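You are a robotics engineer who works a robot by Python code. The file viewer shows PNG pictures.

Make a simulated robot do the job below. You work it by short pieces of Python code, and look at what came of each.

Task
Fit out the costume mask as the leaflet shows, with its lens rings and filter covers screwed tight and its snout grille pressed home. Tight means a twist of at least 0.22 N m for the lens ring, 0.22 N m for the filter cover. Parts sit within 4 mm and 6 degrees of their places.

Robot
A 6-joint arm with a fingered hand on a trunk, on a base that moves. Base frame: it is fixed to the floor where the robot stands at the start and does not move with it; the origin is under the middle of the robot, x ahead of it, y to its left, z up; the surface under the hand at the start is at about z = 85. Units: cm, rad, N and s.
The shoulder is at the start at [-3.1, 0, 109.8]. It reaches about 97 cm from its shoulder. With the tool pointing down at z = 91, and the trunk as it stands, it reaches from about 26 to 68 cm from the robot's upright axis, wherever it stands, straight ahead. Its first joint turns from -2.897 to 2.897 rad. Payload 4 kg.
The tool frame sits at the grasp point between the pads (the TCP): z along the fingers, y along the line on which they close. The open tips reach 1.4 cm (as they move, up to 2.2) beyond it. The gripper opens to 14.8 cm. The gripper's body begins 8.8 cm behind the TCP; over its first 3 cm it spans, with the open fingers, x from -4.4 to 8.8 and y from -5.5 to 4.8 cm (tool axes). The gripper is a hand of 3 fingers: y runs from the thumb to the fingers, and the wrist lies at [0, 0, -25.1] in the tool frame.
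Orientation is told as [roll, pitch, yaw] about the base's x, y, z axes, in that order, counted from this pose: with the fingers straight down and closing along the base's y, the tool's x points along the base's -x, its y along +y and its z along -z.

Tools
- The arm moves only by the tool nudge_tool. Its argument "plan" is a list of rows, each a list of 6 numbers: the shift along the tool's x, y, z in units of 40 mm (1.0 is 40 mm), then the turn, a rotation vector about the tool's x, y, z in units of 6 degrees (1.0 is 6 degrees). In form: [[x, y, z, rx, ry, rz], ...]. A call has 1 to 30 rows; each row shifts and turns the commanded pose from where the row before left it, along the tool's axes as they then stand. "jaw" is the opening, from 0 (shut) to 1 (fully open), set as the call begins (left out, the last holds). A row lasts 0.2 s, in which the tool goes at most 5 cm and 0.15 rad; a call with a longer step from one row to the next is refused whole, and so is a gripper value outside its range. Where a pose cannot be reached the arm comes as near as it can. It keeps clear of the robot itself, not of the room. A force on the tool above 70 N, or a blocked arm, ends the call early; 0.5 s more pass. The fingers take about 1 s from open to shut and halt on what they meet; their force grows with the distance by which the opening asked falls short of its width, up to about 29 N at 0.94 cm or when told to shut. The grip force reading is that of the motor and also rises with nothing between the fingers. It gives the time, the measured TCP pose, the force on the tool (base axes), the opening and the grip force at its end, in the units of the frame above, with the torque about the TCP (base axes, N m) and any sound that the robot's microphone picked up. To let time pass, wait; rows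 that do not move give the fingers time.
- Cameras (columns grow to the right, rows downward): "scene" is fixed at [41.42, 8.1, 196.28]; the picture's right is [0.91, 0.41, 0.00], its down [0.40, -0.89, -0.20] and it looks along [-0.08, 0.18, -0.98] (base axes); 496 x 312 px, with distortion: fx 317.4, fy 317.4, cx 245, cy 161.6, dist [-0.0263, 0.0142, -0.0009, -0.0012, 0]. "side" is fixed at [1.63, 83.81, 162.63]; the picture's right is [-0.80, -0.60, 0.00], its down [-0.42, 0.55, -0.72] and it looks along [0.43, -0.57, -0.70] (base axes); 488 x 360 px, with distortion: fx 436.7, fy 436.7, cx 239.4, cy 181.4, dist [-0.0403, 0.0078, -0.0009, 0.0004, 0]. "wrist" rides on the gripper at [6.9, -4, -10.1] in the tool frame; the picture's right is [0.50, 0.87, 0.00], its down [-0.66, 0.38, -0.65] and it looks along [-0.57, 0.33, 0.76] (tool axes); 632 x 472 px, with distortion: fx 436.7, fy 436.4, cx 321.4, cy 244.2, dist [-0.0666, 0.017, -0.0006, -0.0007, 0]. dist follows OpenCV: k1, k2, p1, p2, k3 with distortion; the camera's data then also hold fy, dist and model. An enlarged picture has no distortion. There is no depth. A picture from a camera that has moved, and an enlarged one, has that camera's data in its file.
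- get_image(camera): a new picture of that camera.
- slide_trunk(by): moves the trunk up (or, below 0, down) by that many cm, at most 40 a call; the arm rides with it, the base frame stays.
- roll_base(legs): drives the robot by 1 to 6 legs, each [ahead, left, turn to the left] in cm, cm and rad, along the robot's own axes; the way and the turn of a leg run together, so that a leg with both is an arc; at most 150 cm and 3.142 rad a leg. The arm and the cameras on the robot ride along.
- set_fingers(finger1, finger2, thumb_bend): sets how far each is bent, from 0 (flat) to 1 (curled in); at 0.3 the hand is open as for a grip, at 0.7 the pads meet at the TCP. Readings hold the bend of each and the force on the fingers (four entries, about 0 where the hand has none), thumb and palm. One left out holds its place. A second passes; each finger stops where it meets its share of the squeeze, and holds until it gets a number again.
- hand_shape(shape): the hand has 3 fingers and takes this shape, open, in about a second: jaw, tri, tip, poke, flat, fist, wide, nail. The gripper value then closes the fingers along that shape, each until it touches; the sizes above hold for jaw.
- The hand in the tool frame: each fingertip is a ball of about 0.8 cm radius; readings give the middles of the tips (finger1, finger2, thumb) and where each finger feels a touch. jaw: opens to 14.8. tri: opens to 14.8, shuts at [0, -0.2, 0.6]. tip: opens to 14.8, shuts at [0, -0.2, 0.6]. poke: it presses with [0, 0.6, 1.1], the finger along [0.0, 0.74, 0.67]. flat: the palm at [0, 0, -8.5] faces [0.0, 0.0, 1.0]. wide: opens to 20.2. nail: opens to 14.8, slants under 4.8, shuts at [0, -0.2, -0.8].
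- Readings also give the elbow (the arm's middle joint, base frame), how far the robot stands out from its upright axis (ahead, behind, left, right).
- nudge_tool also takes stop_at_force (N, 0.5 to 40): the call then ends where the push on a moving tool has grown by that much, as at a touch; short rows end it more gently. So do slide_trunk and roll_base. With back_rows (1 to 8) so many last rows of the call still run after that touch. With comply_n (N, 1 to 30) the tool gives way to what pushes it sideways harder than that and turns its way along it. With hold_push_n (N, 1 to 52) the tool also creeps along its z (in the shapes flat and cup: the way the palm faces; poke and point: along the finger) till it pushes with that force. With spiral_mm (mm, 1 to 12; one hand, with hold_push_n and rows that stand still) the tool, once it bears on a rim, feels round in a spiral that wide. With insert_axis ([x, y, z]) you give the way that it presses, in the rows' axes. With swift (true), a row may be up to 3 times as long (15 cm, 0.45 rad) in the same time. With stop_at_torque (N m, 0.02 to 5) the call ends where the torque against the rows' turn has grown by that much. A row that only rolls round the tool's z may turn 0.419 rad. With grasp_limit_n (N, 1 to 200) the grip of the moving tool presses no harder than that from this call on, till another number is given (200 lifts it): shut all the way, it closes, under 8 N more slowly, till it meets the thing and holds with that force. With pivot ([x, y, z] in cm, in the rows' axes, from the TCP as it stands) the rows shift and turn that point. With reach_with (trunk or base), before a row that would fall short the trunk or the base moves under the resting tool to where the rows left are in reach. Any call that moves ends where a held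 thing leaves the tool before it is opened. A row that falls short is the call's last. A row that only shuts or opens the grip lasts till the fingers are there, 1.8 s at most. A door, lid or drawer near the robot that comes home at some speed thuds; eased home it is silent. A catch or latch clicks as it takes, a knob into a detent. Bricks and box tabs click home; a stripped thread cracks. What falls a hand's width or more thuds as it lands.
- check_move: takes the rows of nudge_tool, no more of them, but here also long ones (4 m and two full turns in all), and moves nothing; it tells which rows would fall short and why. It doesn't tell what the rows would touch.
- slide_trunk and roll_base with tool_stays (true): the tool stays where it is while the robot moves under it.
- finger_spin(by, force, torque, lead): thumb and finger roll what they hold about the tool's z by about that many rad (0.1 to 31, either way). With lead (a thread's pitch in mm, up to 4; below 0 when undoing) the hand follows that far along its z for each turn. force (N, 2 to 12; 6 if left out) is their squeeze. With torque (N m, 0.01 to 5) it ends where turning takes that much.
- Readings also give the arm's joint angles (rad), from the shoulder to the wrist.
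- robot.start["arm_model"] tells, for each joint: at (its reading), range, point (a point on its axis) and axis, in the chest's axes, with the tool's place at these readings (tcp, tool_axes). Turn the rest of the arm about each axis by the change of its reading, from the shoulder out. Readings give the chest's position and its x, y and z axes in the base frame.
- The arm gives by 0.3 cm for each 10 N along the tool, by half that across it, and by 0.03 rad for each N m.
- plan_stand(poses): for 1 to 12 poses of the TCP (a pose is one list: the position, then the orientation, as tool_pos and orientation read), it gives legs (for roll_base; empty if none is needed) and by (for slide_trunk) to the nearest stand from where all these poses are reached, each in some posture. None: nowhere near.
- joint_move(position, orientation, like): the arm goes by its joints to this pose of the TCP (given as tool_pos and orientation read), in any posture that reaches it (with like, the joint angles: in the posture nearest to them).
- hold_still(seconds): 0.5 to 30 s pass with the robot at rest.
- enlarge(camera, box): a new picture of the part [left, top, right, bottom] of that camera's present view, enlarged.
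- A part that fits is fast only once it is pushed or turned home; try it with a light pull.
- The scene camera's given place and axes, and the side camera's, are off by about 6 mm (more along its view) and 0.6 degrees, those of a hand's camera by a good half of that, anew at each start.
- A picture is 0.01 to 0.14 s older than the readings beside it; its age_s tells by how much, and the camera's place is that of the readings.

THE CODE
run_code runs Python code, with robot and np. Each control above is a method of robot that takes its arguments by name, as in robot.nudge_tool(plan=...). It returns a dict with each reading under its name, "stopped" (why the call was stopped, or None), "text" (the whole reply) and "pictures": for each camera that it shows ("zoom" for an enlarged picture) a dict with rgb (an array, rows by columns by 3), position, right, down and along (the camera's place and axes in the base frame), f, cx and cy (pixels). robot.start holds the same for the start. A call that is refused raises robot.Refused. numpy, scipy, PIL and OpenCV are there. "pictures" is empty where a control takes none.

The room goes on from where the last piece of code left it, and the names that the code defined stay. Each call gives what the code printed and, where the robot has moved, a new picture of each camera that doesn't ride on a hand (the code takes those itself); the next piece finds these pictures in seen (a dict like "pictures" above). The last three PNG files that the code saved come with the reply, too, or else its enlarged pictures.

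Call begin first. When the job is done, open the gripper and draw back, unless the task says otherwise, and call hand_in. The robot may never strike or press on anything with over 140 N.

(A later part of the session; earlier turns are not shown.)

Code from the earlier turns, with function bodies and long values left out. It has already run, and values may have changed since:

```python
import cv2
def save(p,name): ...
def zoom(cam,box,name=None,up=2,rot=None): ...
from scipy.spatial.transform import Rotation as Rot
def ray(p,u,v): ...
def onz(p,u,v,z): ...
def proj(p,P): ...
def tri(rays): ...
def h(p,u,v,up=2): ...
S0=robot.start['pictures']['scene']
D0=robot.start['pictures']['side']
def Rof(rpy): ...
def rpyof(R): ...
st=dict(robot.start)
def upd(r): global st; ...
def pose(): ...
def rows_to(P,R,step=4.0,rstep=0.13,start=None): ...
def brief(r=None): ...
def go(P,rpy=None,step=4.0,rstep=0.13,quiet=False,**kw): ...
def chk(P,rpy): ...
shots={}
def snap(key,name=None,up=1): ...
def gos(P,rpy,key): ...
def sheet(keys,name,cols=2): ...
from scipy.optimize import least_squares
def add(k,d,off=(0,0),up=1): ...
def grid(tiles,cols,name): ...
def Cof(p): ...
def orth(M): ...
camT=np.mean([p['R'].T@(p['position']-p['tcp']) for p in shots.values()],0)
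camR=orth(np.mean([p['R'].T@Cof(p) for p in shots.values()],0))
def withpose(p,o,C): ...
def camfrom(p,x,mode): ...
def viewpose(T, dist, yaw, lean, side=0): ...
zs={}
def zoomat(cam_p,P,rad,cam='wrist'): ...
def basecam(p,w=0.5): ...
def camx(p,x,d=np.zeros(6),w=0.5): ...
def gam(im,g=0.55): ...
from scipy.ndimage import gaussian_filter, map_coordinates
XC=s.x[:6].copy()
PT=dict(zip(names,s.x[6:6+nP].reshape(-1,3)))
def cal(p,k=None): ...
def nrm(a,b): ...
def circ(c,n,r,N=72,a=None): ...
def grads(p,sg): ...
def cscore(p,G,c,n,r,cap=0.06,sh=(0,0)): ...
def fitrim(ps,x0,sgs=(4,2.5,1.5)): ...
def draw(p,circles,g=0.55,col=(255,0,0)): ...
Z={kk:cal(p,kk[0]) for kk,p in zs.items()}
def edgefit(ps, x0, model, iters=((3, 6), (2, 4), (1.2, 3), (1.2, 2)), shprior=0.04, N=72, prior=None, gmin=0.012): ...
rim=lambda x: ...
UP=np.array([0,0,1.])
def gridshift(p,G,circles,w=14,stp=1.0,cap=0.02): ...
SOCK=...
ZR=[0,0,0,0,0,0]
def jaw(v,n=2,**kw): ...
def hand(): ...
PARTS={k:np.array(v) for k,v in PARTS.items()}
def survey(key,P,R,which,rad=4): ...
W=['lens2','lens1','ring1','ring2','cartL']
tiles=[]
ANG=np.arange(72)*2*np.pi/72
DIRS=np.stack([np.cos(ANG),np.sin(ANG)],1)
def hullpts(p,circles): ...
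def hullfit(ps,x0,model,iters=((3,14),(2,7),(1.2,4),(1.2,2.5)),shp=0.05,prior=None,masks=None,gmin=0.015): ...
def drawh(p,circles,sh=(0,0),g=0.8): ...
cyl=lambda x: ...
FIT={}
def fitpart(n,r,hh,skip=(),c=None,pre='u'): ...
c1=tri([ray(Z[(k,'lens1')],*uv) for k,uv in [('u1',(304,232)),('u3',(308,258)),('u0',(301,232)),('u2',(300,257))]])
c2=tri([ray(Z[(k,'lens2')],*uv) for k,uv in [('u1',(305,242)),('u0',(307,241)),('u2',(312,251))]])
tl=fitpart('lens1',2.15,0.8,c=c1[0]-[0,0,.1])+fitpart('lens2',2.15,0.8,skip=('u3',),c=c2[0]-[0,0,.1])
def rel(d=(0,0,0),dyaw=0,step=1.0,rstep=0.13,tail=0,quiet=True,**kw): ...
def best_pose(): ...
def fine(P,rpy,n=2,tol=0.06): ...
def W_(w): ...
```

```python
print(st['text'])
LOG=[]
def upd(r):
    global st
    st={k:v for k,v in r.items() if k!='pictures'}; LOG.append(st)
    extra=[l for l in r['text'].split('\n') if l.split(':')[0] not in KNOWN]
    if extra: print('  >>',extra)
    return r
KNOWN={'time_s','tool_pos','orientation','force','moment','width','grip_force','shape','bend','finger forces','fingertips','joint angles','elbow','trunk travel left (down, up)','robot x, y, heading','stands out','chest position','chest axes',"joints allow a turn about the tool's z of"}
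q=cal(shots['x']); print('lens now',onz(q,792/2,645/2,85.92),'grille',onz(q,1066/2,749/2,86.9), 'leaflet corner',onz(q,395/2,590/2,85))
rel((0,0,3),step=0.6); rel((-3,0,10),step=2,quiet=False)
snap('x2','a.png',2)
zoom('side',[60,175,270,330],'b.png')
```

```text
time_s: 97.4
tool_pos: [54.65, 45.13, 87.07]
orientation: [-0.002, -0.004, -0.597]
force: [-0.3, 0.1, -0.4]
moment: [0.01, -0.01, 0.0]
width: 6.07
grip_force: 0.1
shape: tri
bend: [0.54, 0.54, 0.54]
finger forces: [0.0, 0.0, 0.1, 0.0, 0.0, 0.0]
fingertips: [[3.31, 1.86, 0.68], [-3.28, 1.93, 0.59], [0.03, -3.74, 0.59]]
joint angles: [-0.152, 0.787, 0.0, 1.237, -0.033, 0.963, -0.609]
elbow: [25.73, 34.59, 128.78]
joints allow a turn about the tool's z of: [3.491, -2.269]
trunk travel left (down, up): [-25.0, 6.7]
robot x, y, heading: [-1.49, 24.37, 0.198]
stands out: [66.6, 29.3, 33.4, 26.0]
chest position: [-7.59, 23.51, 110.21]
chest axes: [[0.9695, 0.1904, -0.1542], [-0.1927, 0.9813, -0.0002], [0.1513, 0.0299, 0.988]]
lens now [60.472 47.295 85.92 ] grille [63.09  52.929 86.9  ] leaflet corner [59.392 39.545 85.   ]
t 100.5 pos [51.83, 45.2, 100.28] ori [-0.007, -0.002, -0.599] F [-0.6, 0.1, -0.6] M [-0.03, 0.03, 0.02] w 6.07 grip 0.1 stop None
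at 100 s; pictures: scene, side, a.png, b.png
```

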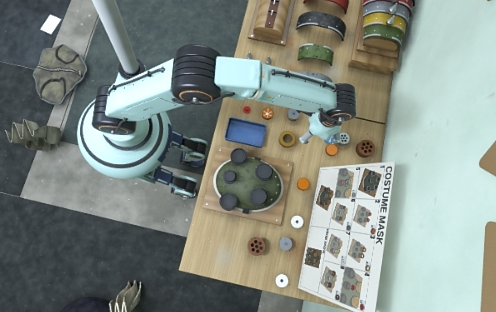

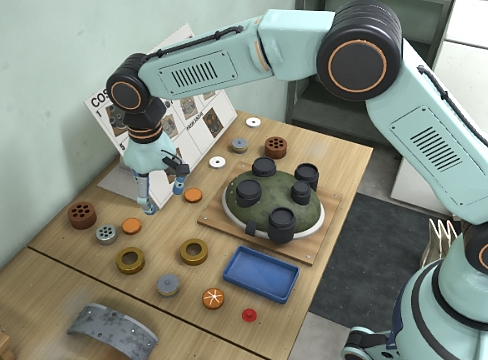

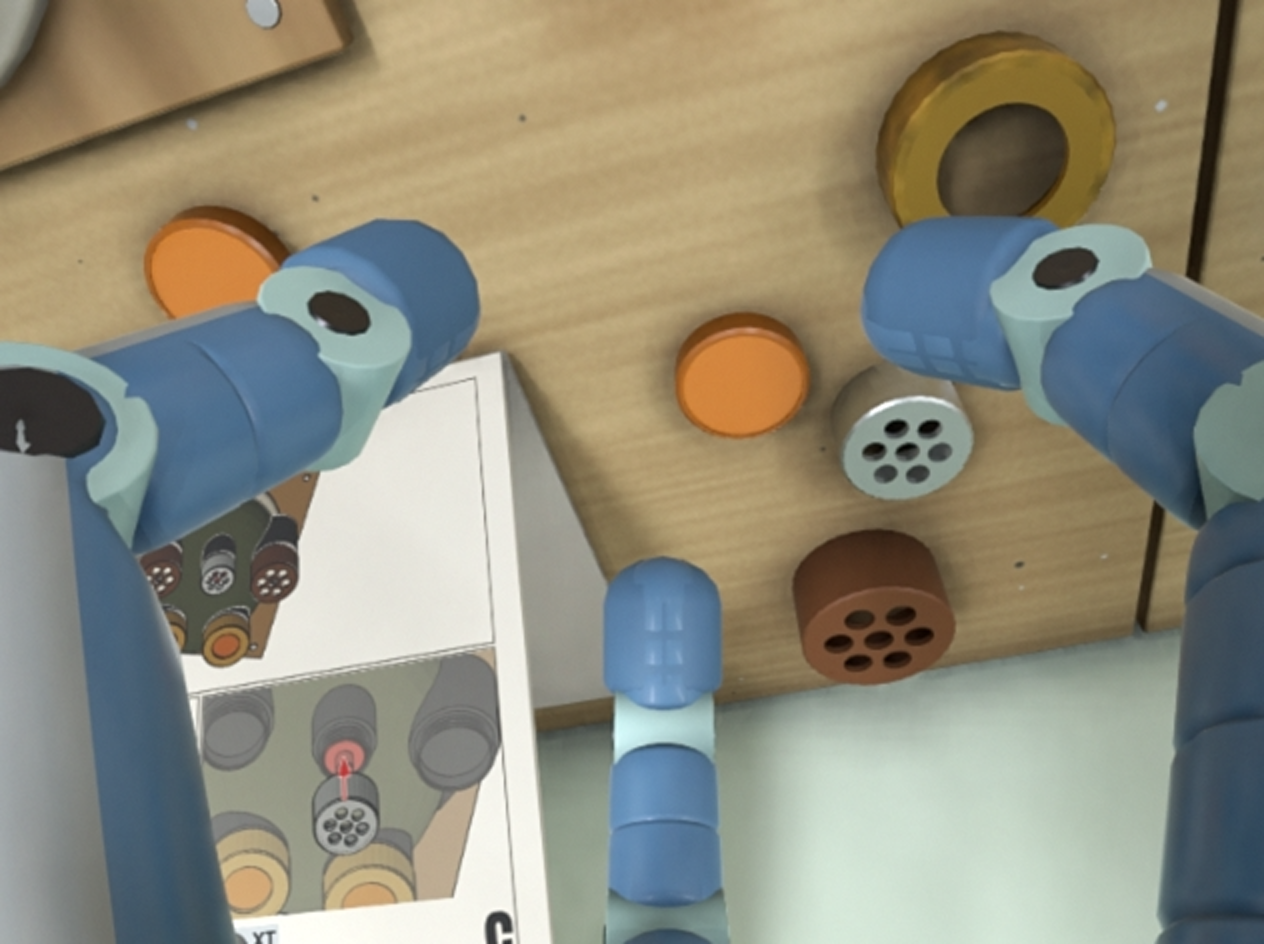

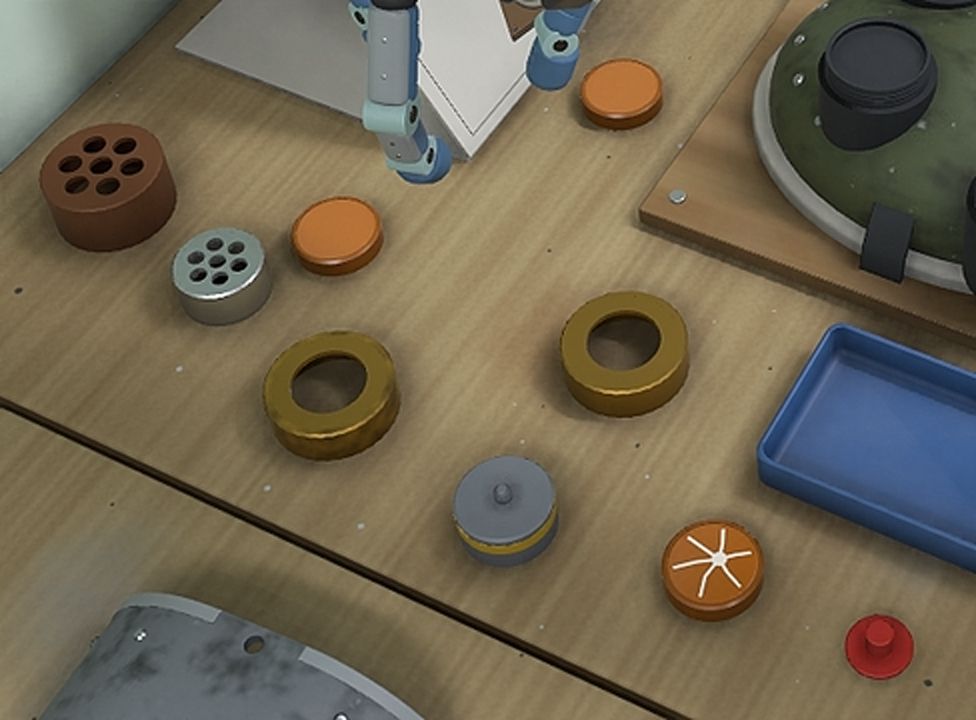

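```python
def look(P,rad=4,key='tmp'):
    p=snap(key); z=zoomat(cal(p),P,rad); return cal(z)
def locate(z,c,r,hh,iters=((4,30),(3,14),(2,7),(1.2,3)),mask=None):
    m=lambda x:cyl([x[0],x[1],c[2],r,hh])
    x,sh,e=hullfit([z],c[:2],m,iters=iters,shp=1e-4,masks=[mask]); return np.r_[x,c[2]],e,drawh(z,m(x))
z=look([60.47,47.3,85.8]); c,e,im1=locate(z,[60.47,47.3,85.82],2.17,0.8); print(c,e)
go((c[0],c[1],93),(0,0,-0.44),step=1.5,quiet=True)
z=look(c); c,e,im2=locate(z,c,2.17,0.8); print(c,e)
go((c[0],c[1],88.5),(0,0,-0.44),step=0.7,quiet=True)
z=look(c); c,e,im3=locate(z,c,2.17,0.8); print(c,e); brief()
grid([im1,im2,im3,snap('x')['rgb']],2,'a.png')
```

```text
[60.541 47.358 85.82 ] 0.7347360337305063
[60.554 47.33  85.82 ] 0.8200525639482931
[60.636 47.33  85.82 ] 0.9143017110451314
t 104.4 pos [60.7, 47.13, 88.55] ori [0.001, 0.004, -0.436] F [0.1, 0.5, -0.7] M [0.0, 0.0, 0.0] w 6.07 grip 0.1 stop None
at 104 s; pictures: scene, side, a.png
```

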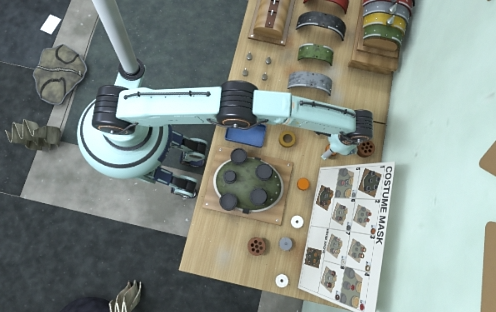

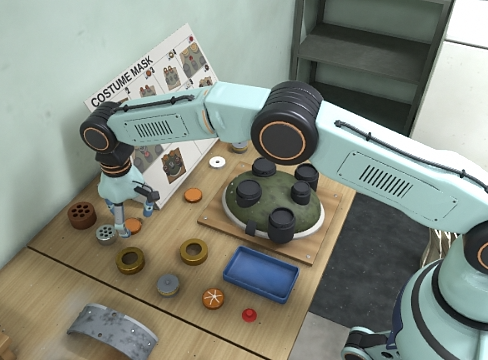

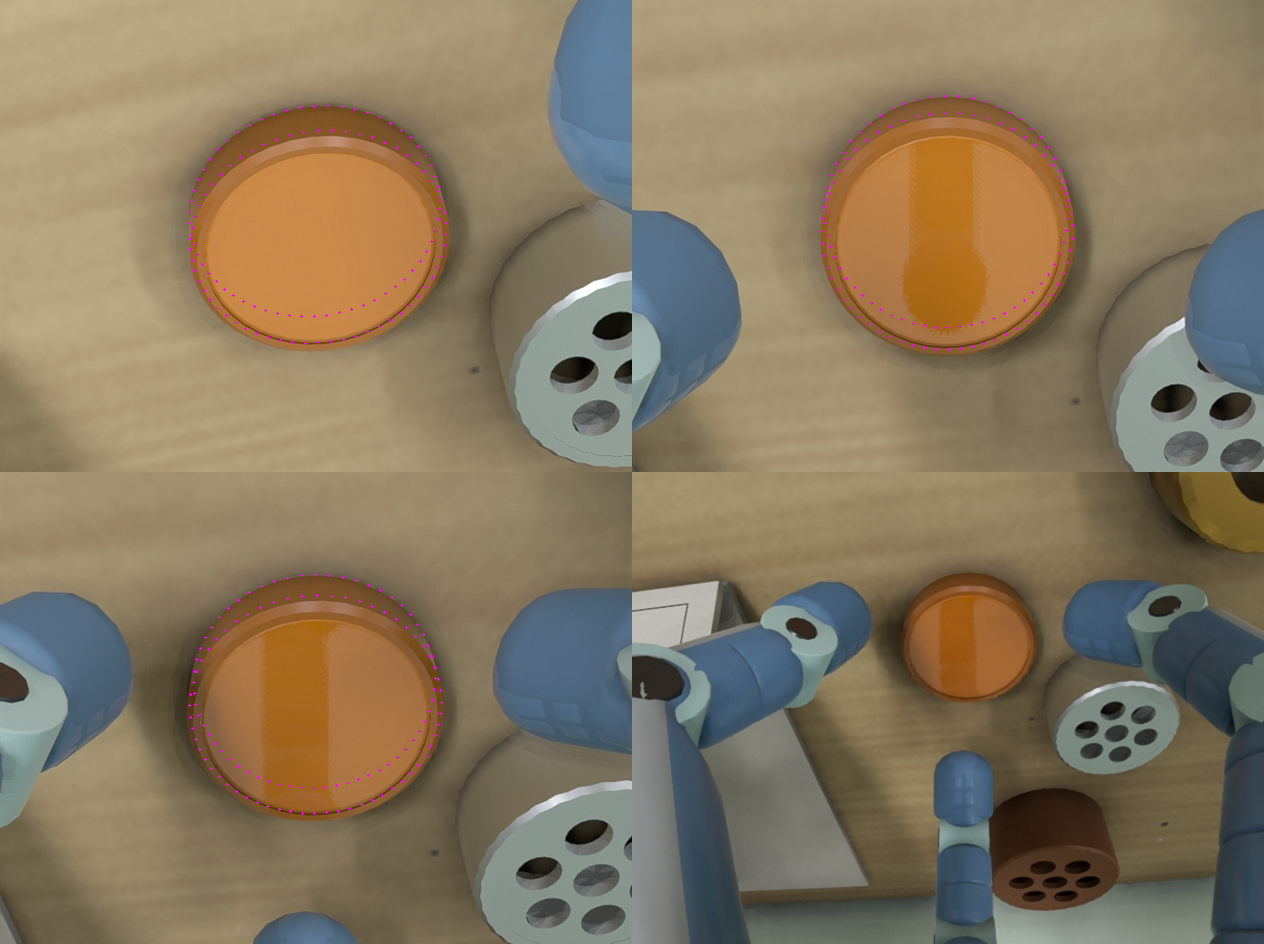

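```python
fine(np.array([60.57,47.33,87.3]),(0,0,-0.44),n=1)
r=rel((0,0,-1.5),step=0.12,stop_at_force=2.5,quiet=False); hand()
print(best_pose()[0])
z=look(c); c2,e,im3=locate(z,c,2.17,0.8); print(c2,e)
grid([im3,snap('x')['rgb']],2,'a.png')
```

```text
at [60.428 47.434 87.287] [ 0.001  0.004 -0.437]
  >> ['touch: [-, [-3.35, 1.93, 1.61], -]', "stopped in row 11: the force on the tool changed by as much as was asked; the commanded pose now lies on the row's line, as far along as the tool got"]
t 108.0 pos [60.49, 47.48, 86.59] ori [0.004, 0.001, -0.441] F [0.6, -0.9, 2.3] M [0.03, -0.08, -0.01] w 6.02 grip 0.1 stop stopped in row 11: the force on the tool changed by as much as was asked; the commanded pose now lies on the row's line, as far along as the tool got
w 6.02 grip 0.1 bend [0.54, 0.54, 0.54] tips [[3.31, 1.86, 0.68], [-3.28, 1.93, 0.59], [0.03, -3.74, 0.59]] ff [0.0, 1.9, 0.0, 0.0, 0.0, 0.1]
[60.48  47.495 86.571]
[60.577 47.417 85.82 ] 0.9497865719349166
at 108 s; pictures: scene, side, a.png
```

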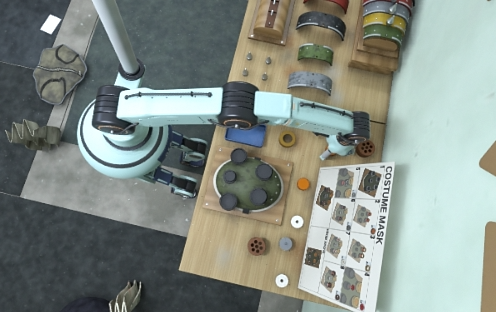

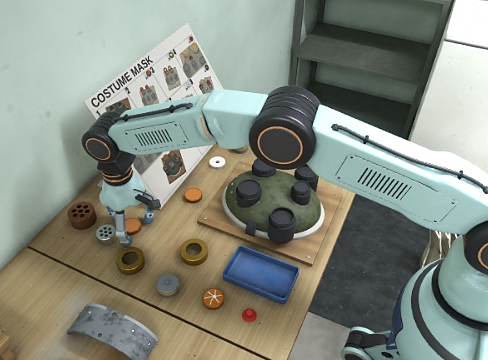

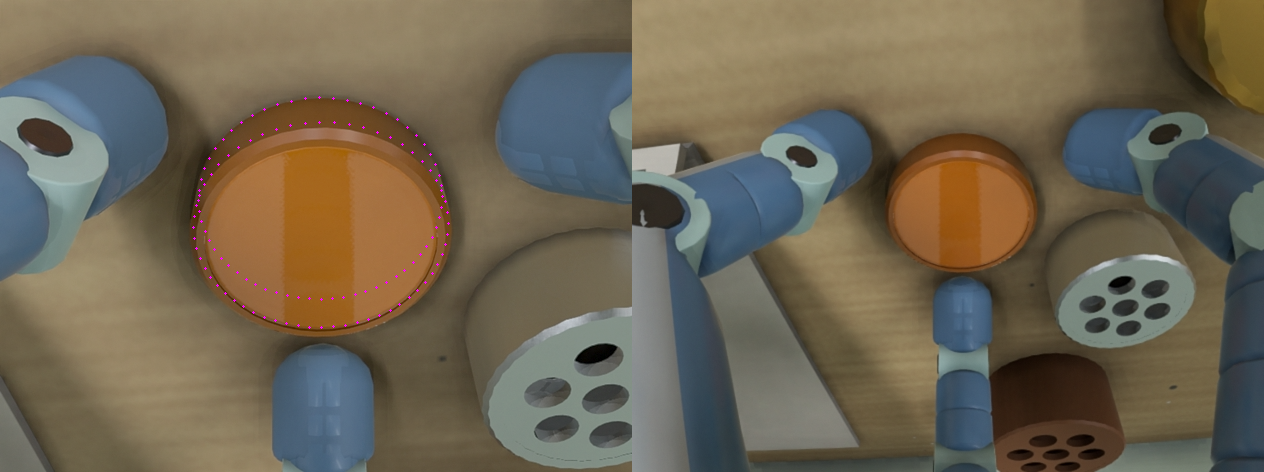

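```python
r=upd(robot.nudge_tool(plan=[ZR]*4,jaw=0.0,grasp_limit_n=6,hold_push_n=2)); brief(); hand()
z=look(c); c2,e,im3=locate(z,c,2.17,0.8); print(c2,e)
uv=proj(D0,c)[0]; s_=zoom('side',[int(uv[0]-40),int(uv[1]-40),int(uv[0]+40),int(uv[1]+20)])
grid([im3,cv2.resize(s_['rgb'],(632,472))],2,'a.png')
```

```text
>> ['mean force: [0.47, -0.05, 1.54]', 'touch: [[1.84, 1.01, 0.57], [-2.09, 1.04, 0.75], [-0.15, -2.11, 0.64]]']
t 109.8 pos [60.5, 47.48, 86.56] ori [0.002, 0.003, -0.441] F [0.3, -0.6, 0.3] M [-0.03, -0.01, -0.03] w 3.93 grip 6.4 stop None
w 3.93 grip 6.4 bend [0.6, 0.59, 0.59] tips [[2.35, 1.26, 0.6], [-2.48, 1.5, 0.59], [0.0, -2.75, 0.54]] ff [5.0, 6.7, 0.0, 0.1, 6.3, 0.1]
[60.839 47.593 85.82 ] 0.7875276854836791
at 110 s; pictures: scene, side, a.png
```

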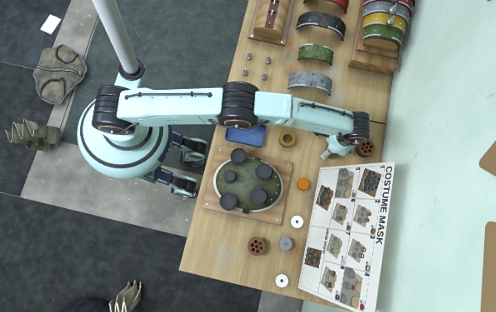

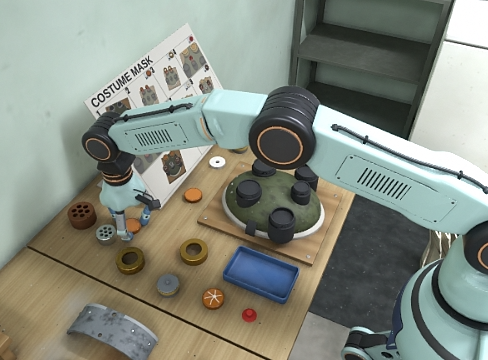

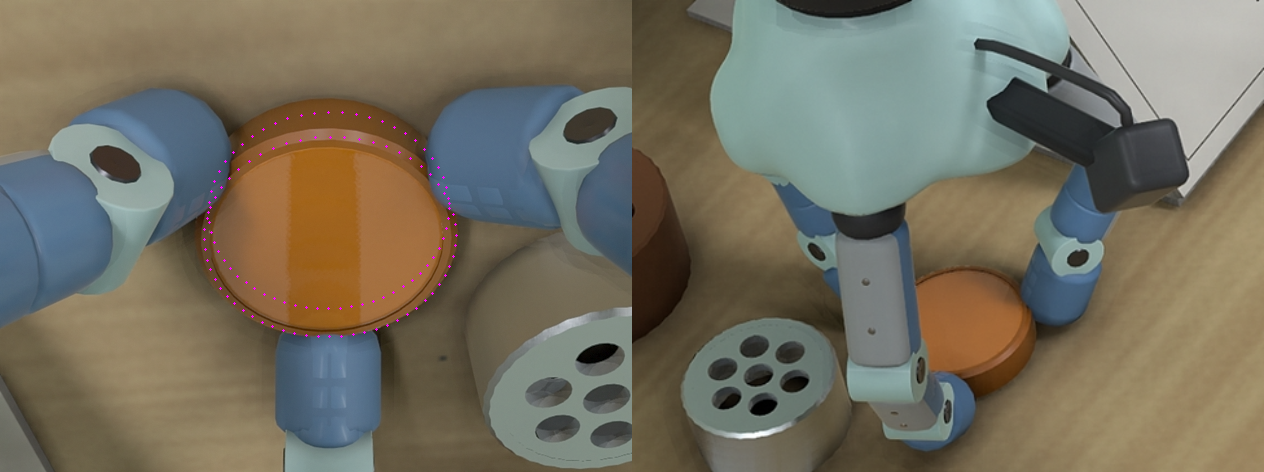

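```python
KNOWN|={'mean force'}
rel((0,0,1.5),step=0.3,quiet=False); hand()
def zheld(rad=4,dz=1.0):
    p,R=pose(); return look(p+R@[0,0,dz],rad)
def zside(P,r=30,cam='side'):
    uv=proj(D0 if cam=='side' else S0,P)[0]
    return zoom(cam,[int(uv[0]-r*1.35),int(uv[1]-r),int(uv[0]+r*1.35),int(uv[1]+r)])
z=zheld(); s_=zside(pose()[0])
grid([z['rgb'],cv2.resize(s_['rgb'],(632,472))],2,'a.png')
```

```text
>> ['touch: [[1.81, 0.94, 0.61], [-2.02, 1.12, 0.62], [-0.1, -2.05, 0.49]]']
t 111.1 pos [60.47, 47.42, 88.05] ori [0.003, 0.004, -0.435] F [0.0, 0.6, -0.2] M [-0.03, 0.0, -0.02] w 3.94 grip 5.5 stop None
w 3.94 grip 5.5 bend [0.6, 0.59, 0.59] tips [[2.35, 1.26, 0.6], [-2.48, 1.5, 0.59], [0.0, -2.75, 0.54]] ff [4.7, 6.0, 0.0, 0.0, 6.4, 0.0]
at 111 s; pictures: scene, side, a.png
```

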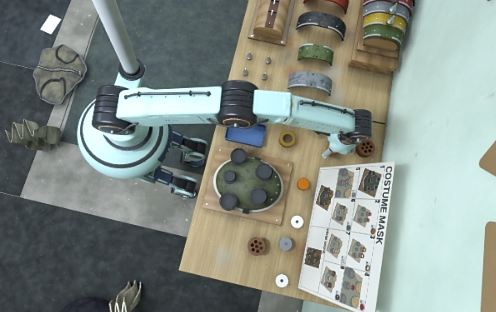

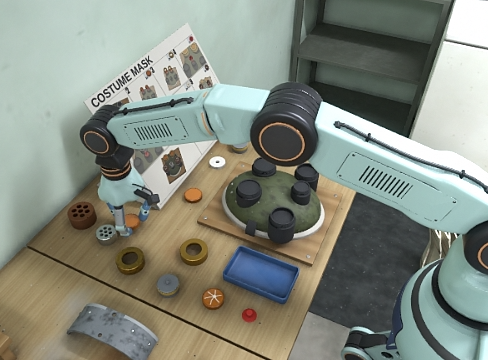

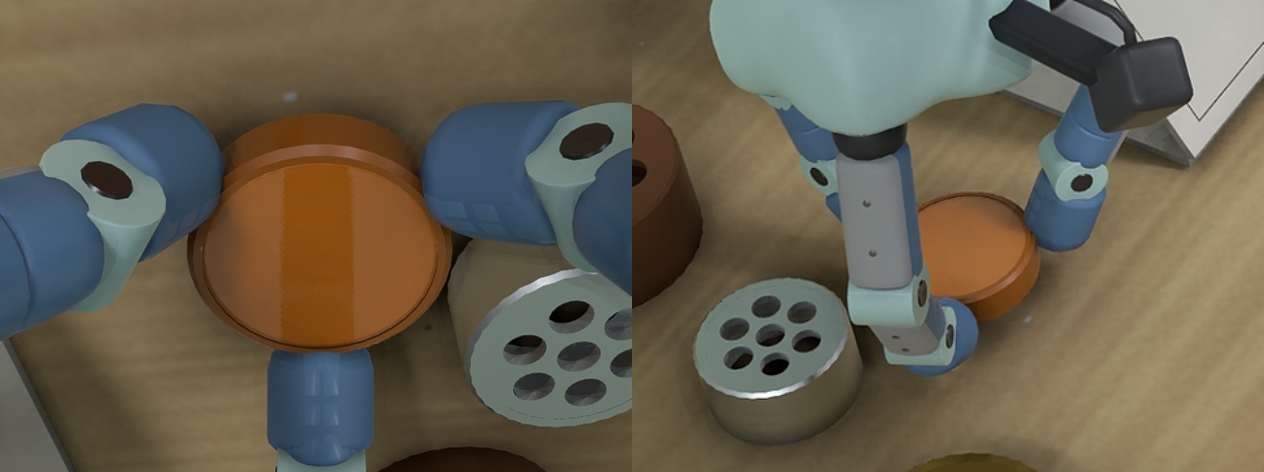

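```python
KNOWN|={'touch'}
def hand(): print('w',st['width'],'grip',st['grip_force'],'tips',st['fingertips'],'ff',st['finger forces'],'touch',st.get('touch'))
go((58,46,101),step=1.5,quiet=True)
E=SOCK['eyeL']
go((E[0],E[1],101),(0,0,-0.855),step=2,quiet=True); hand()
za=look(E+[0,0,2],5)
go((E[0],E[1],97.0),(0,0,-0.855),step=0.7)
zb=look(E+[0,0,0.7],4.2)
s_=zside(E+[0,0,2],25)
grid([draw(za,[(E,UP,2.28),(E,UP,2.5)]),draw(zb,[(E,UP,2.28),(E,UP,2.5)]),cv2.resize(s_['rgb'],(632,472))],2,'a.png')
```

```text
w 3.89 grip 5.8 tips [[2.26, 1.29, 0.62], [-2.44, 1.56, 0.57], [0.0, -2.75, 0.54]] ff [4.2, 6.7, 0.0, 0.0, 6.3, 0.0] touch [[1.83, 1.01, 0.6], [-2.07, 1.09, 0.54], [-0.08, -2.13, 0.58]]
t 117.8 pos [41.51, 28.26, 96.99] ori [0.002, 0.001, -0.858] F [-0.7, -0.3, -0.6] M [-0.02, -0.03, -0.02] w 3.85 grip 6.0 stop None
at 118 s; pictures: scene, side, a.png
```

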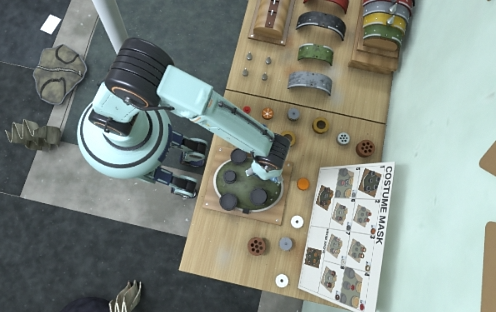

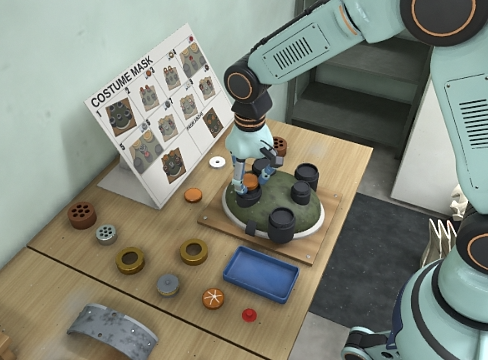

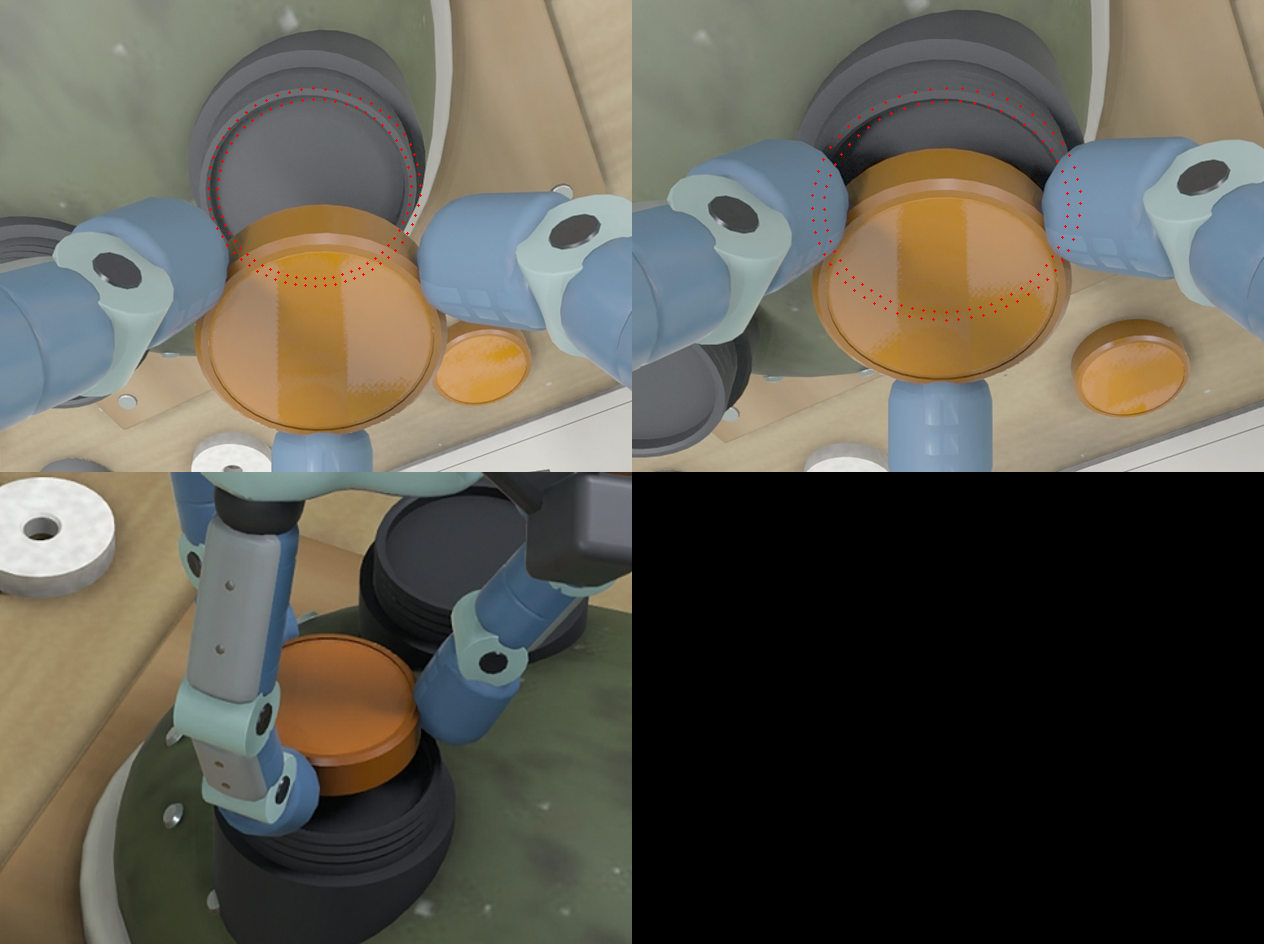

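```python
def near(c,lim=0.35):
    def m(p,pts):
        d=p['position']-np.array(c); d[2]=0; d/=np.linalg.norm(d); e=pts-np.array(c); e[:,2]=0; e/=np.linalg.norm(e,axis=1)[:,None]
        return e@d>lim if lim>0 else e@d<lim
    return m
# lens model from the table views
lm=lambda x:[(x[:3],UP,x[3]),(x[:3]-[0,0,x[5]],UP,x[4],near(x[:3],-0.2)),(x[:3]-[0,0,x[6]],UP,x[4],near(x[:3],0.3))]
for n,ks in [('lens1',['u0','u1','u2','u3']),('lens2',['u0','u1','u2'])]:
    x,sh,e,fr=edgefit([Z[(k,n)] for k in ks],np.r_[PARTS[n],1.9,2.17,0.1,0.97],lm,iters=((1.2,4),(1.2,3),(1,2)),shprior=0.01); print(n,x,e,fr)
# socket shoulder
tl=[]
for n in ['eyeL','cheekL','snout']:
    c=SOCK[n]; ro=1.78 if n=='snout' else 2.5
    sm=lambda x:[(x[:3],UP,x[3]),(x[:3],UP,x[4],near(c,-0.1)),(x[:3]-[0,0,x[5]],UP,x[6],near(c,0.4))]
    ps=[Z[(k,n)] for k in ['t1','t2','t3','t4','t5']]
    x,sh,e,fr=edgefit(ps,np.r_[c,ro-.22,ro,1.15,ro+.42],sm,iters=((2,7),(1.2,4),(1.2,3),(1,2)),shprior=0.005,gmin=0.006); print(n,x,e,fr,np.abs(sh).max())
    tl+=[drawh(p,[m[:3] for m in sm(x)],s_,0.55) for p,s_ in list(zip(ps,sh))[-2:]]
grid(tl,2,'a.png')
```

```text
lens1 [54.568 44.97  86.056  1.926  2.214  0.326  1.018] 0.4968804560183978 0.5034722222222222
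lens2 [55.811 31.481 86.044  1.923  2.203  0.275  1.046] 0.3828075834100864 0.4876543209876543
eyeL [41.41  28.377 94.559  2.281  2.544  1.118  2.912] 0.2708182369341021 0.5879629629629629 4.288315778874937
cheekL [31.453 30.077 93.36   2.284  2.542  1.102  2.914] 0.3268263489019465 0.5305555555555556 2.92095429969284
snout [31.827 22.165 95.571  1.551  1.807  1.146  2.175] 0.5976092475531034 0.5166666666666667 2.4032032915607084
at 118 s; pictures: a.png
```

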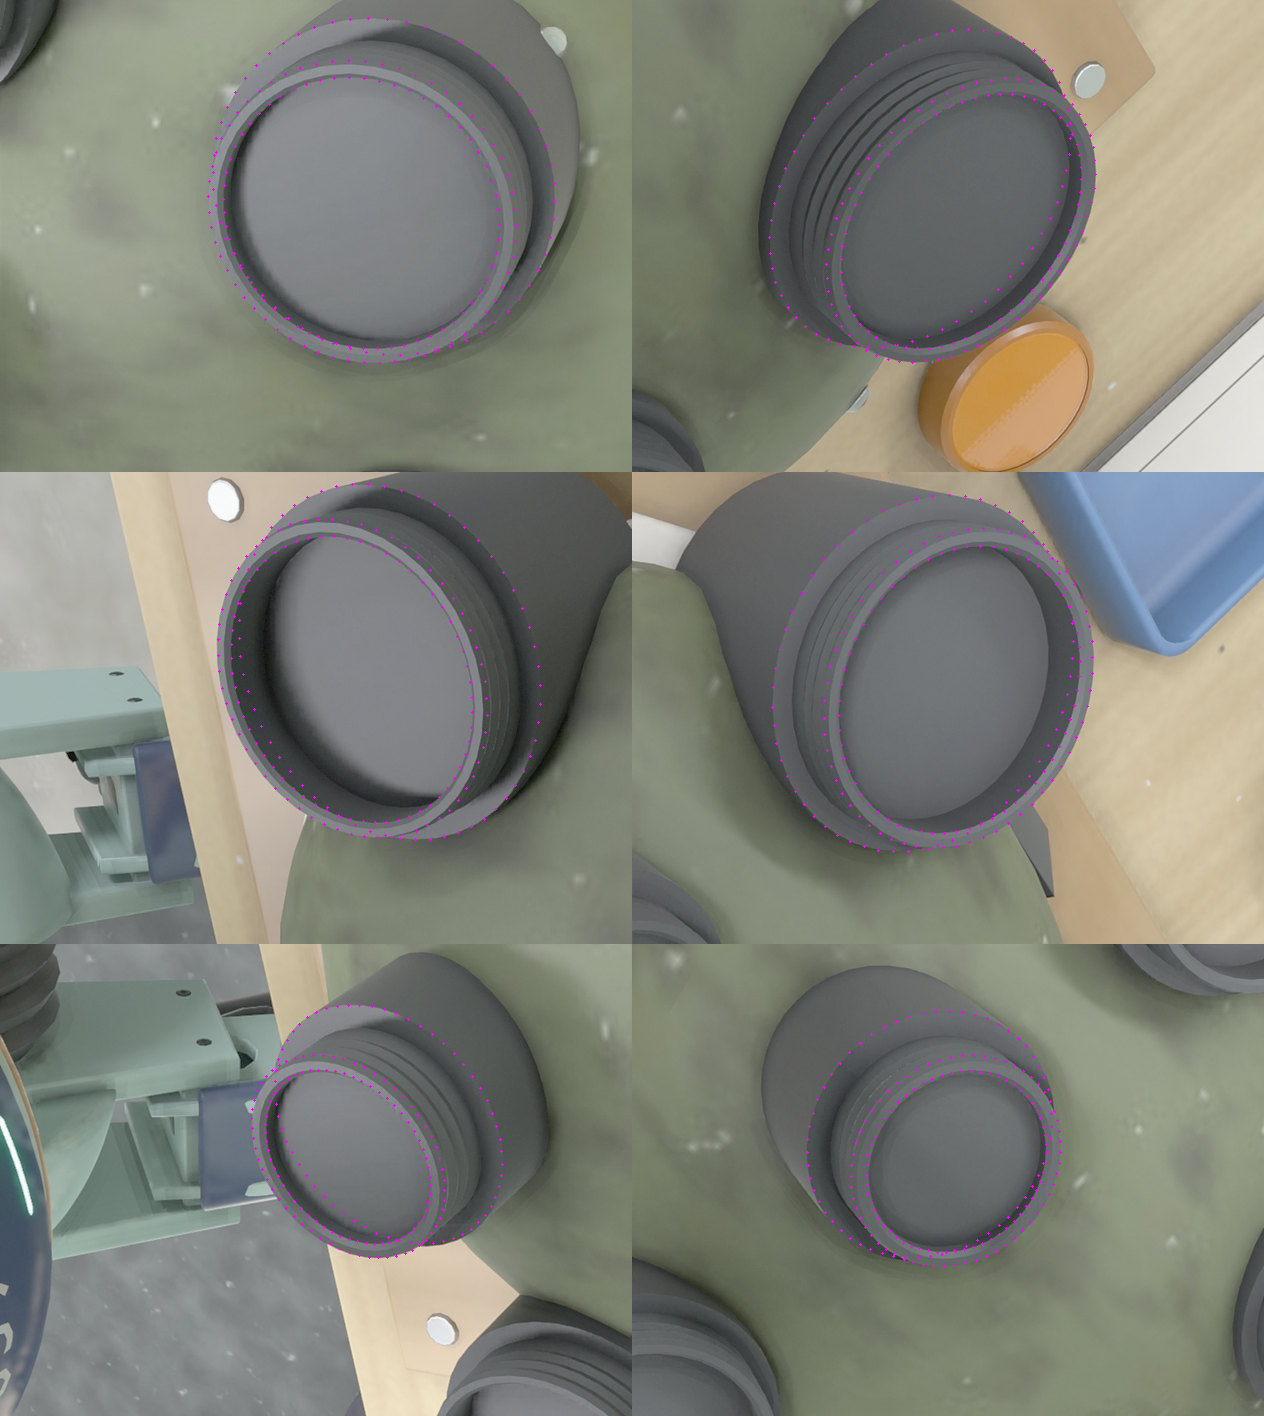

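```python
def notblue(p):
    im=np.asarray(p['rgb']).astype(float); m=((im[...,2]>im[...,0]*1.35+4)&(im[...,1]>im[...,0]*1.12+2)).astype(np.uint8)
    m=cv2.morphologyEx(m,cv2.MORPH_OPEN,np.ones((5,5),np.uint8))
    return cv2.dilate(m,np.ones((13,13),np.uint8))==0
def vis(p,extra=None):
    M=notblue(p)
    if extra is not None: M&=~extra
    def m(p_,pts):
        uv=np.round(proj(p,pts)).astype(int); uv[:,0]=uv[:,0].clip(0,M.shape[1]-1); uv[:,1]=uv[:,1].clip(0,M.shape[0]-1)
        return M[uv[:,1],uv[:,0]]
    return m
def both(*ms): return lambda p,pts: np.all([m(p,pts) for m in ms],0)
def hullmask(p,circles,grow=9):
    uv=proj(p,np.vstack([circ(*c[:3]) for c in circles])); M=np.zeros(p['rgb'].shape[:2],np.uint8)
    cv2.fillConvexPoly(M,cv2.convexHull(np.round(uv).astype(np.int32)),1); return cv2.dilate(M,np.ones((grow,grow),np.uint8))>0
def toolof(z):
    C=Cof(z)@Rot.from_rotvec(XC[3:6]).as_matrix().T; o=z['position']-C@XC[:3]; R=C@camR.T; return o-R@camT,R
def lensmodel(x,v):
    n=nrm(*x[3:5]); c=np.array(x[:3])
    return [(c,n,1.925,v),(c-n*0.15,n,2.2,both(v,near(c,-0.1))),(c-n*1.0,n,2.2,both(v,near(c,0.3)))]
def fitmodel(z,model,x0,prior=None,w=14,gmin=0.008,iters=((1.5,5),(1.2,3),(1,2))):
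    x0=np.array(x0,float)
    sh,sc=gridshift(z,grads(z,1.5),model(x0),w=w,stp=1.5)
    x0[:3]=onz(z,*(proj(z,x0[:3])[0]+sh),x0[2])
    x,sh,e,fr=edgefit([z],x0,model,iters=iters,shprior=1e-5,prior=prior,gmin=gmin); return x,e,fr
def sockmodel(c,v,small=False):
    ri,ro,rs=(1.55,1.79,2.18) if small else (2.28,2.52,2.91); c=np.array(c[:3])
    return [(c,UP,ri,v),(c,UP,ro,v),(c-[0,0,1.11],UP,rs,both(v,near(c,0.3)))]
def drawm(z,*models,g=0.55):
    im=gam(z['rgb'],g).copy()
    for col,mod in zip([(255,0,255),(0,255,0),(255,255,0)],models):
        for cc in mod:
            pts=circ(*cc[:3],90); ok=cc[3](z,pts) if len(cc)>3 else np.ones(90,bool)
            for u,v in proj(z,pts)[ok]: cv2.circle(im,(int(round(u)),int(round(v))),1,col,-1)
    return im
def held_vs_socket(z,S,model,dz_top,outline,small=False,zsig=0.05,off=(0,0)):
    p,R=toolof(z); v=vis(z); c0=p+R@[off[0],off[1],dz_top]
    x,e,fr=fitmodel(z,lambda x:model(x,v),np.r_[c0,0,0],prior=lambda x:np.r_[(x[2]-c0[2])/zsig,x[3:5]/0.03])
    v2=vis(z,hullmask(z,outline(x)))
    y,e2,fr2=fitmodel(z,lambda y:sockmodel(y,v2,small),S,prior=lambda y:(y[2]-S[2])/0.01,gmin=0.005)
    print('held',x,'tool',R.T@(x[:3]-p),'e %.2f'%e,'| socket',y,'e %.2f %.2f'%(e2,fr2),'| vs map',(y-S)[:2],'| move',(y-x[:3])[:2])
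    return x,y,drawm(z,model(x,v),sockmodel(y,v2,small))
SOCK['eyeL']=E=np.array([41.43,28.39,94.52])
lensout=lambda x:[(x[:3],UP,2.2),(x[:3]-[0,0,1.0],UP,2.2)]
o=[held_vs_socket(z,E,lensmodel,0.6,lensout) for z in (za,zb)]
grid([a[2] for a in o],2,'a.png')
```

```text
held [ 41.316  28.517 100.506  -0.007   0.005] tool [-0.033  0.025  0.35 ] e 0.84 | socket [41.329 28.272 94.529] e 0.61 0.34 | vs map [-0.101 -0.118] | move [ 0.013 -0.244]
held [41.779 28.177 96.417 -0.033  0.026] tool [-0.213  0.098  0.556] e 0.50 | socket [41.385 28.307 94.521] e 0.25 0.18 | vs map [-0.045 -0.083] | move [-0.395  0.131]
at 118 s; pictures: a.png
```

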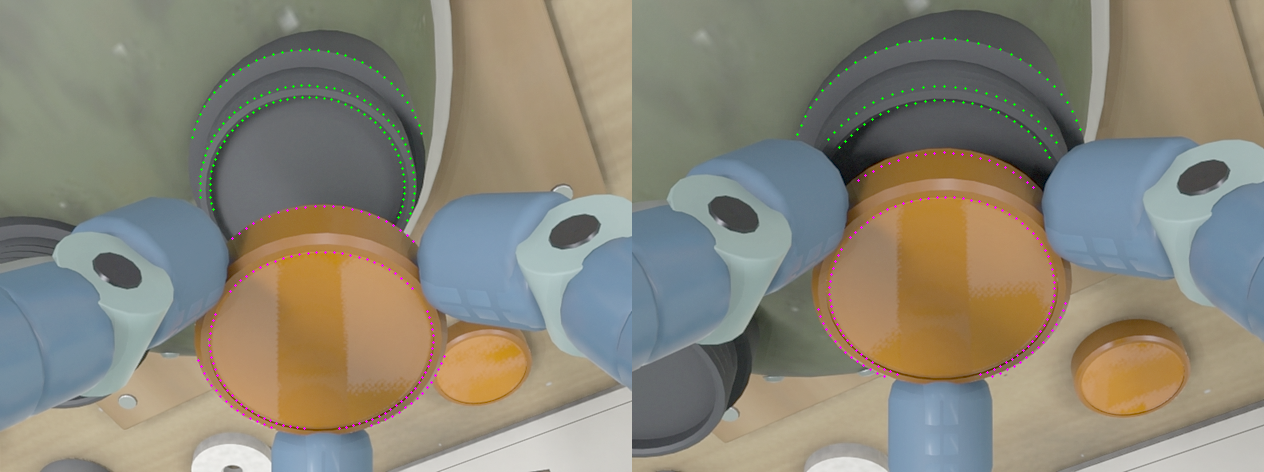

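```python
def held_vs_socket(z,S,model,dz_top,outline,small=False,zsig=0.003,off=(0,0),tsig=0.004):
    p,R=toolof(z); v=vis(z); c0=p+R@[off[0],off[1],dz_top]
    x,e,fr=fitmodel(z,lambda x:model(x,v),np.r_[c0,0,0],prior=lambda x:np.r_[(x[2]-c0[2])/zsig,x[3:5]/tsig])
    v2=vis(z,hullmask(z,outline(x)))
    y,e2,fr2=fitmodel(z,lambda y:sockmodel(y,v2,small),S,prior=lambda y:(y[2]-S[2])/0.003,gmin=0.005)
    print('held',x,'tool',R.T@(x[:3]-p),'e %.2f'%e,'| socket vs map',(y-S),'e %.2f %.2f'%(e2,fr2),'| move',(y-x[:3])[:2])
    return x,y,drawm(z,model(x,v),sockmodel(y,v2,small))
ims=[]
rel((-0.32,0.1,-0.55),tail=1)
for i in range(3):
    z=look(E+[0,0,0.5],4.0); x,y,im=held_vs_socket(z,E,lensmodel,0.48,lensout,off=(-.13,.05)); ims.append(im)
    d=(y-x[:3])[:2]
    if np.linalg.norm(d)<0.04 or i==2: break
    rel((d[0],d[1],0),tail=1)
brief(); s_=zside(E+[0,0,1],22); ims.append(cv2.resize(gam(s_['rgb'],0.7),(632,472)))
grid(ims,2,'a.png')
```

```text
held [41.391 28.448 95.934 -0.021  0.02 ] tool [-0.167  0.073  0.48 ] e 0.59 | socket vs map [-0.044 -0.014 -0.   ] e 0.84 0.22 | move [-0.005 -0.072]
held [41.475 28.32  95.955 -0.022  0.016] tool [-0.169  0.072  0.48 ] e 0.61 | socket vs map [ 0.007 -0.048 -0.   ] e 0.86 0.24 | move [-0.038  0.022]
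held [41.443 28.387 95.917 -0.019  0.021] tool [-0.166  0.07   0.48 ] e 0.64 | socket vs map [-0.009 -0.056 -0.001] e 0.96 0.22 | move [-0.022 -0.053]
t 119.5 pos [41.28, 28.46, 96.45] ori [0.002, 0.001, -0.858] F [-0.7, -0.7, -1.1] M [0.01, -0.01, 0.01] w 3.85 grip 5.9 stop None
at 120 s; pictures: scene, side, a.png
```

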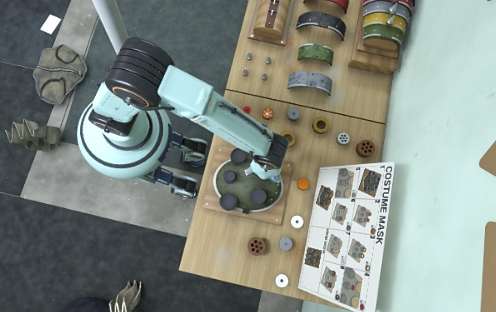

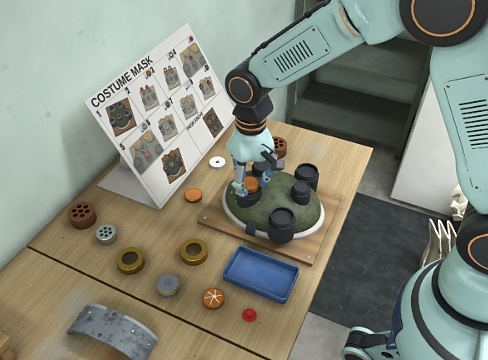

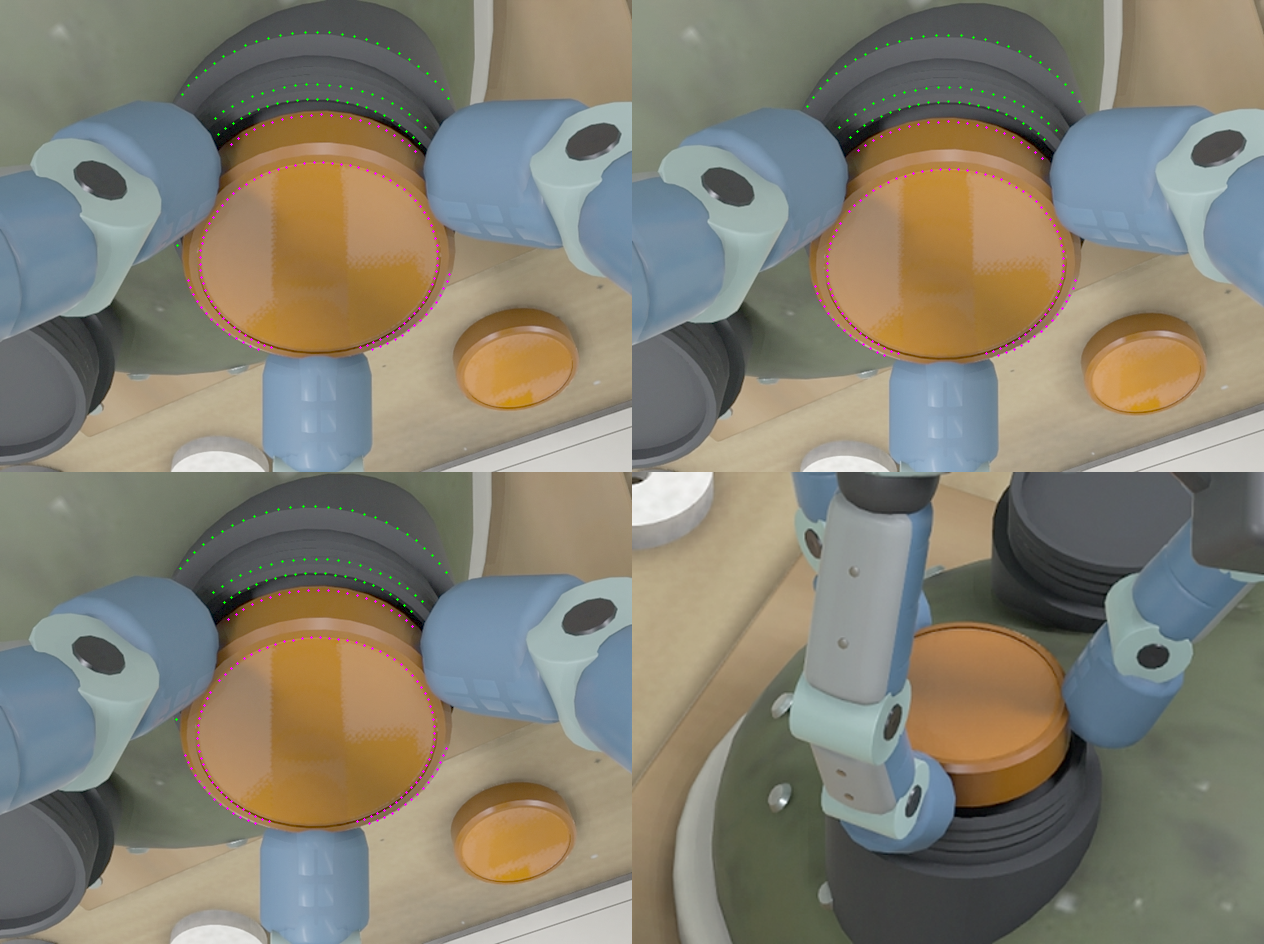

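```python
def upd(r):
    global st
    st={k:v for k,v in r.items() if k!='pictures'}; LOG.append(st)
    extra=[l for l in r['text'].split('\n') if l.split(':')[0] not in KNOWN and not l.startswith('stopped in row')]
    if extra: print('  >>',extra)
    return r
def brief(r=None):
    r=st if r is None else r
    print('t',r['time_s'],'pos',r['tool_pos'],'ori',r['orientation'],'F',r['force'],'M',r['moment'],'w',r['width'],'grip',r['grip_force'],'stop',(r['stopped'] or '')[:90])
def rest(s=0.6):
    r=upd(robot.hold_still(seconds=s)); print('rest pos',r['tool_pos'],'meanF',r.get('mean force'),'M',r['moment']); return r
def two(P,rad=4,r=22,name='a.png',g=0.65,more=()):
    z=look(P,rad); s_=zside(P,r); grid([gam(z['rgb'],g),cv2.resize(gam(s_['rgb'],g),(632,472))]+list(more),2,name); return z
rel((-0.01,-0.03,-1.0),step=0.08,stop_at_force=2.0,quiet=False); rest(); hand()
z=two(E+[0,0,0.5])
```

```text
t 121.3 pos [41.22, 28.48, 96.2] ori [0.004, -0.001, -0.858] F [0.8, -0.2, 0.4] M [0.03, -0.02, 0.02] w 3.94 grip 6.3 stop stopped in row 6: the force on the tool changed by as much as was asked; the commanded pos
rest pos [41.22, 28.48, 96.21] meanF [0.09, -0.39, 0.19] M [-0.01, -0.04, -0.01]
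w 3.94 grip 5.9 tips [[2.26, 1.29, 0.62], [-2.5, 1.4, 0.59], [0.0, -2.75, 0.54]] ff [4.4, 7.4, 0.0, 0.0, 7.1, 0.0] touch [[1.78, 1.03, 0.57], [-2.13, 1.16, 0.72], [-0.06, -2.24, 0.65]]
at 122 s; pictures: scene, side, a.png
```

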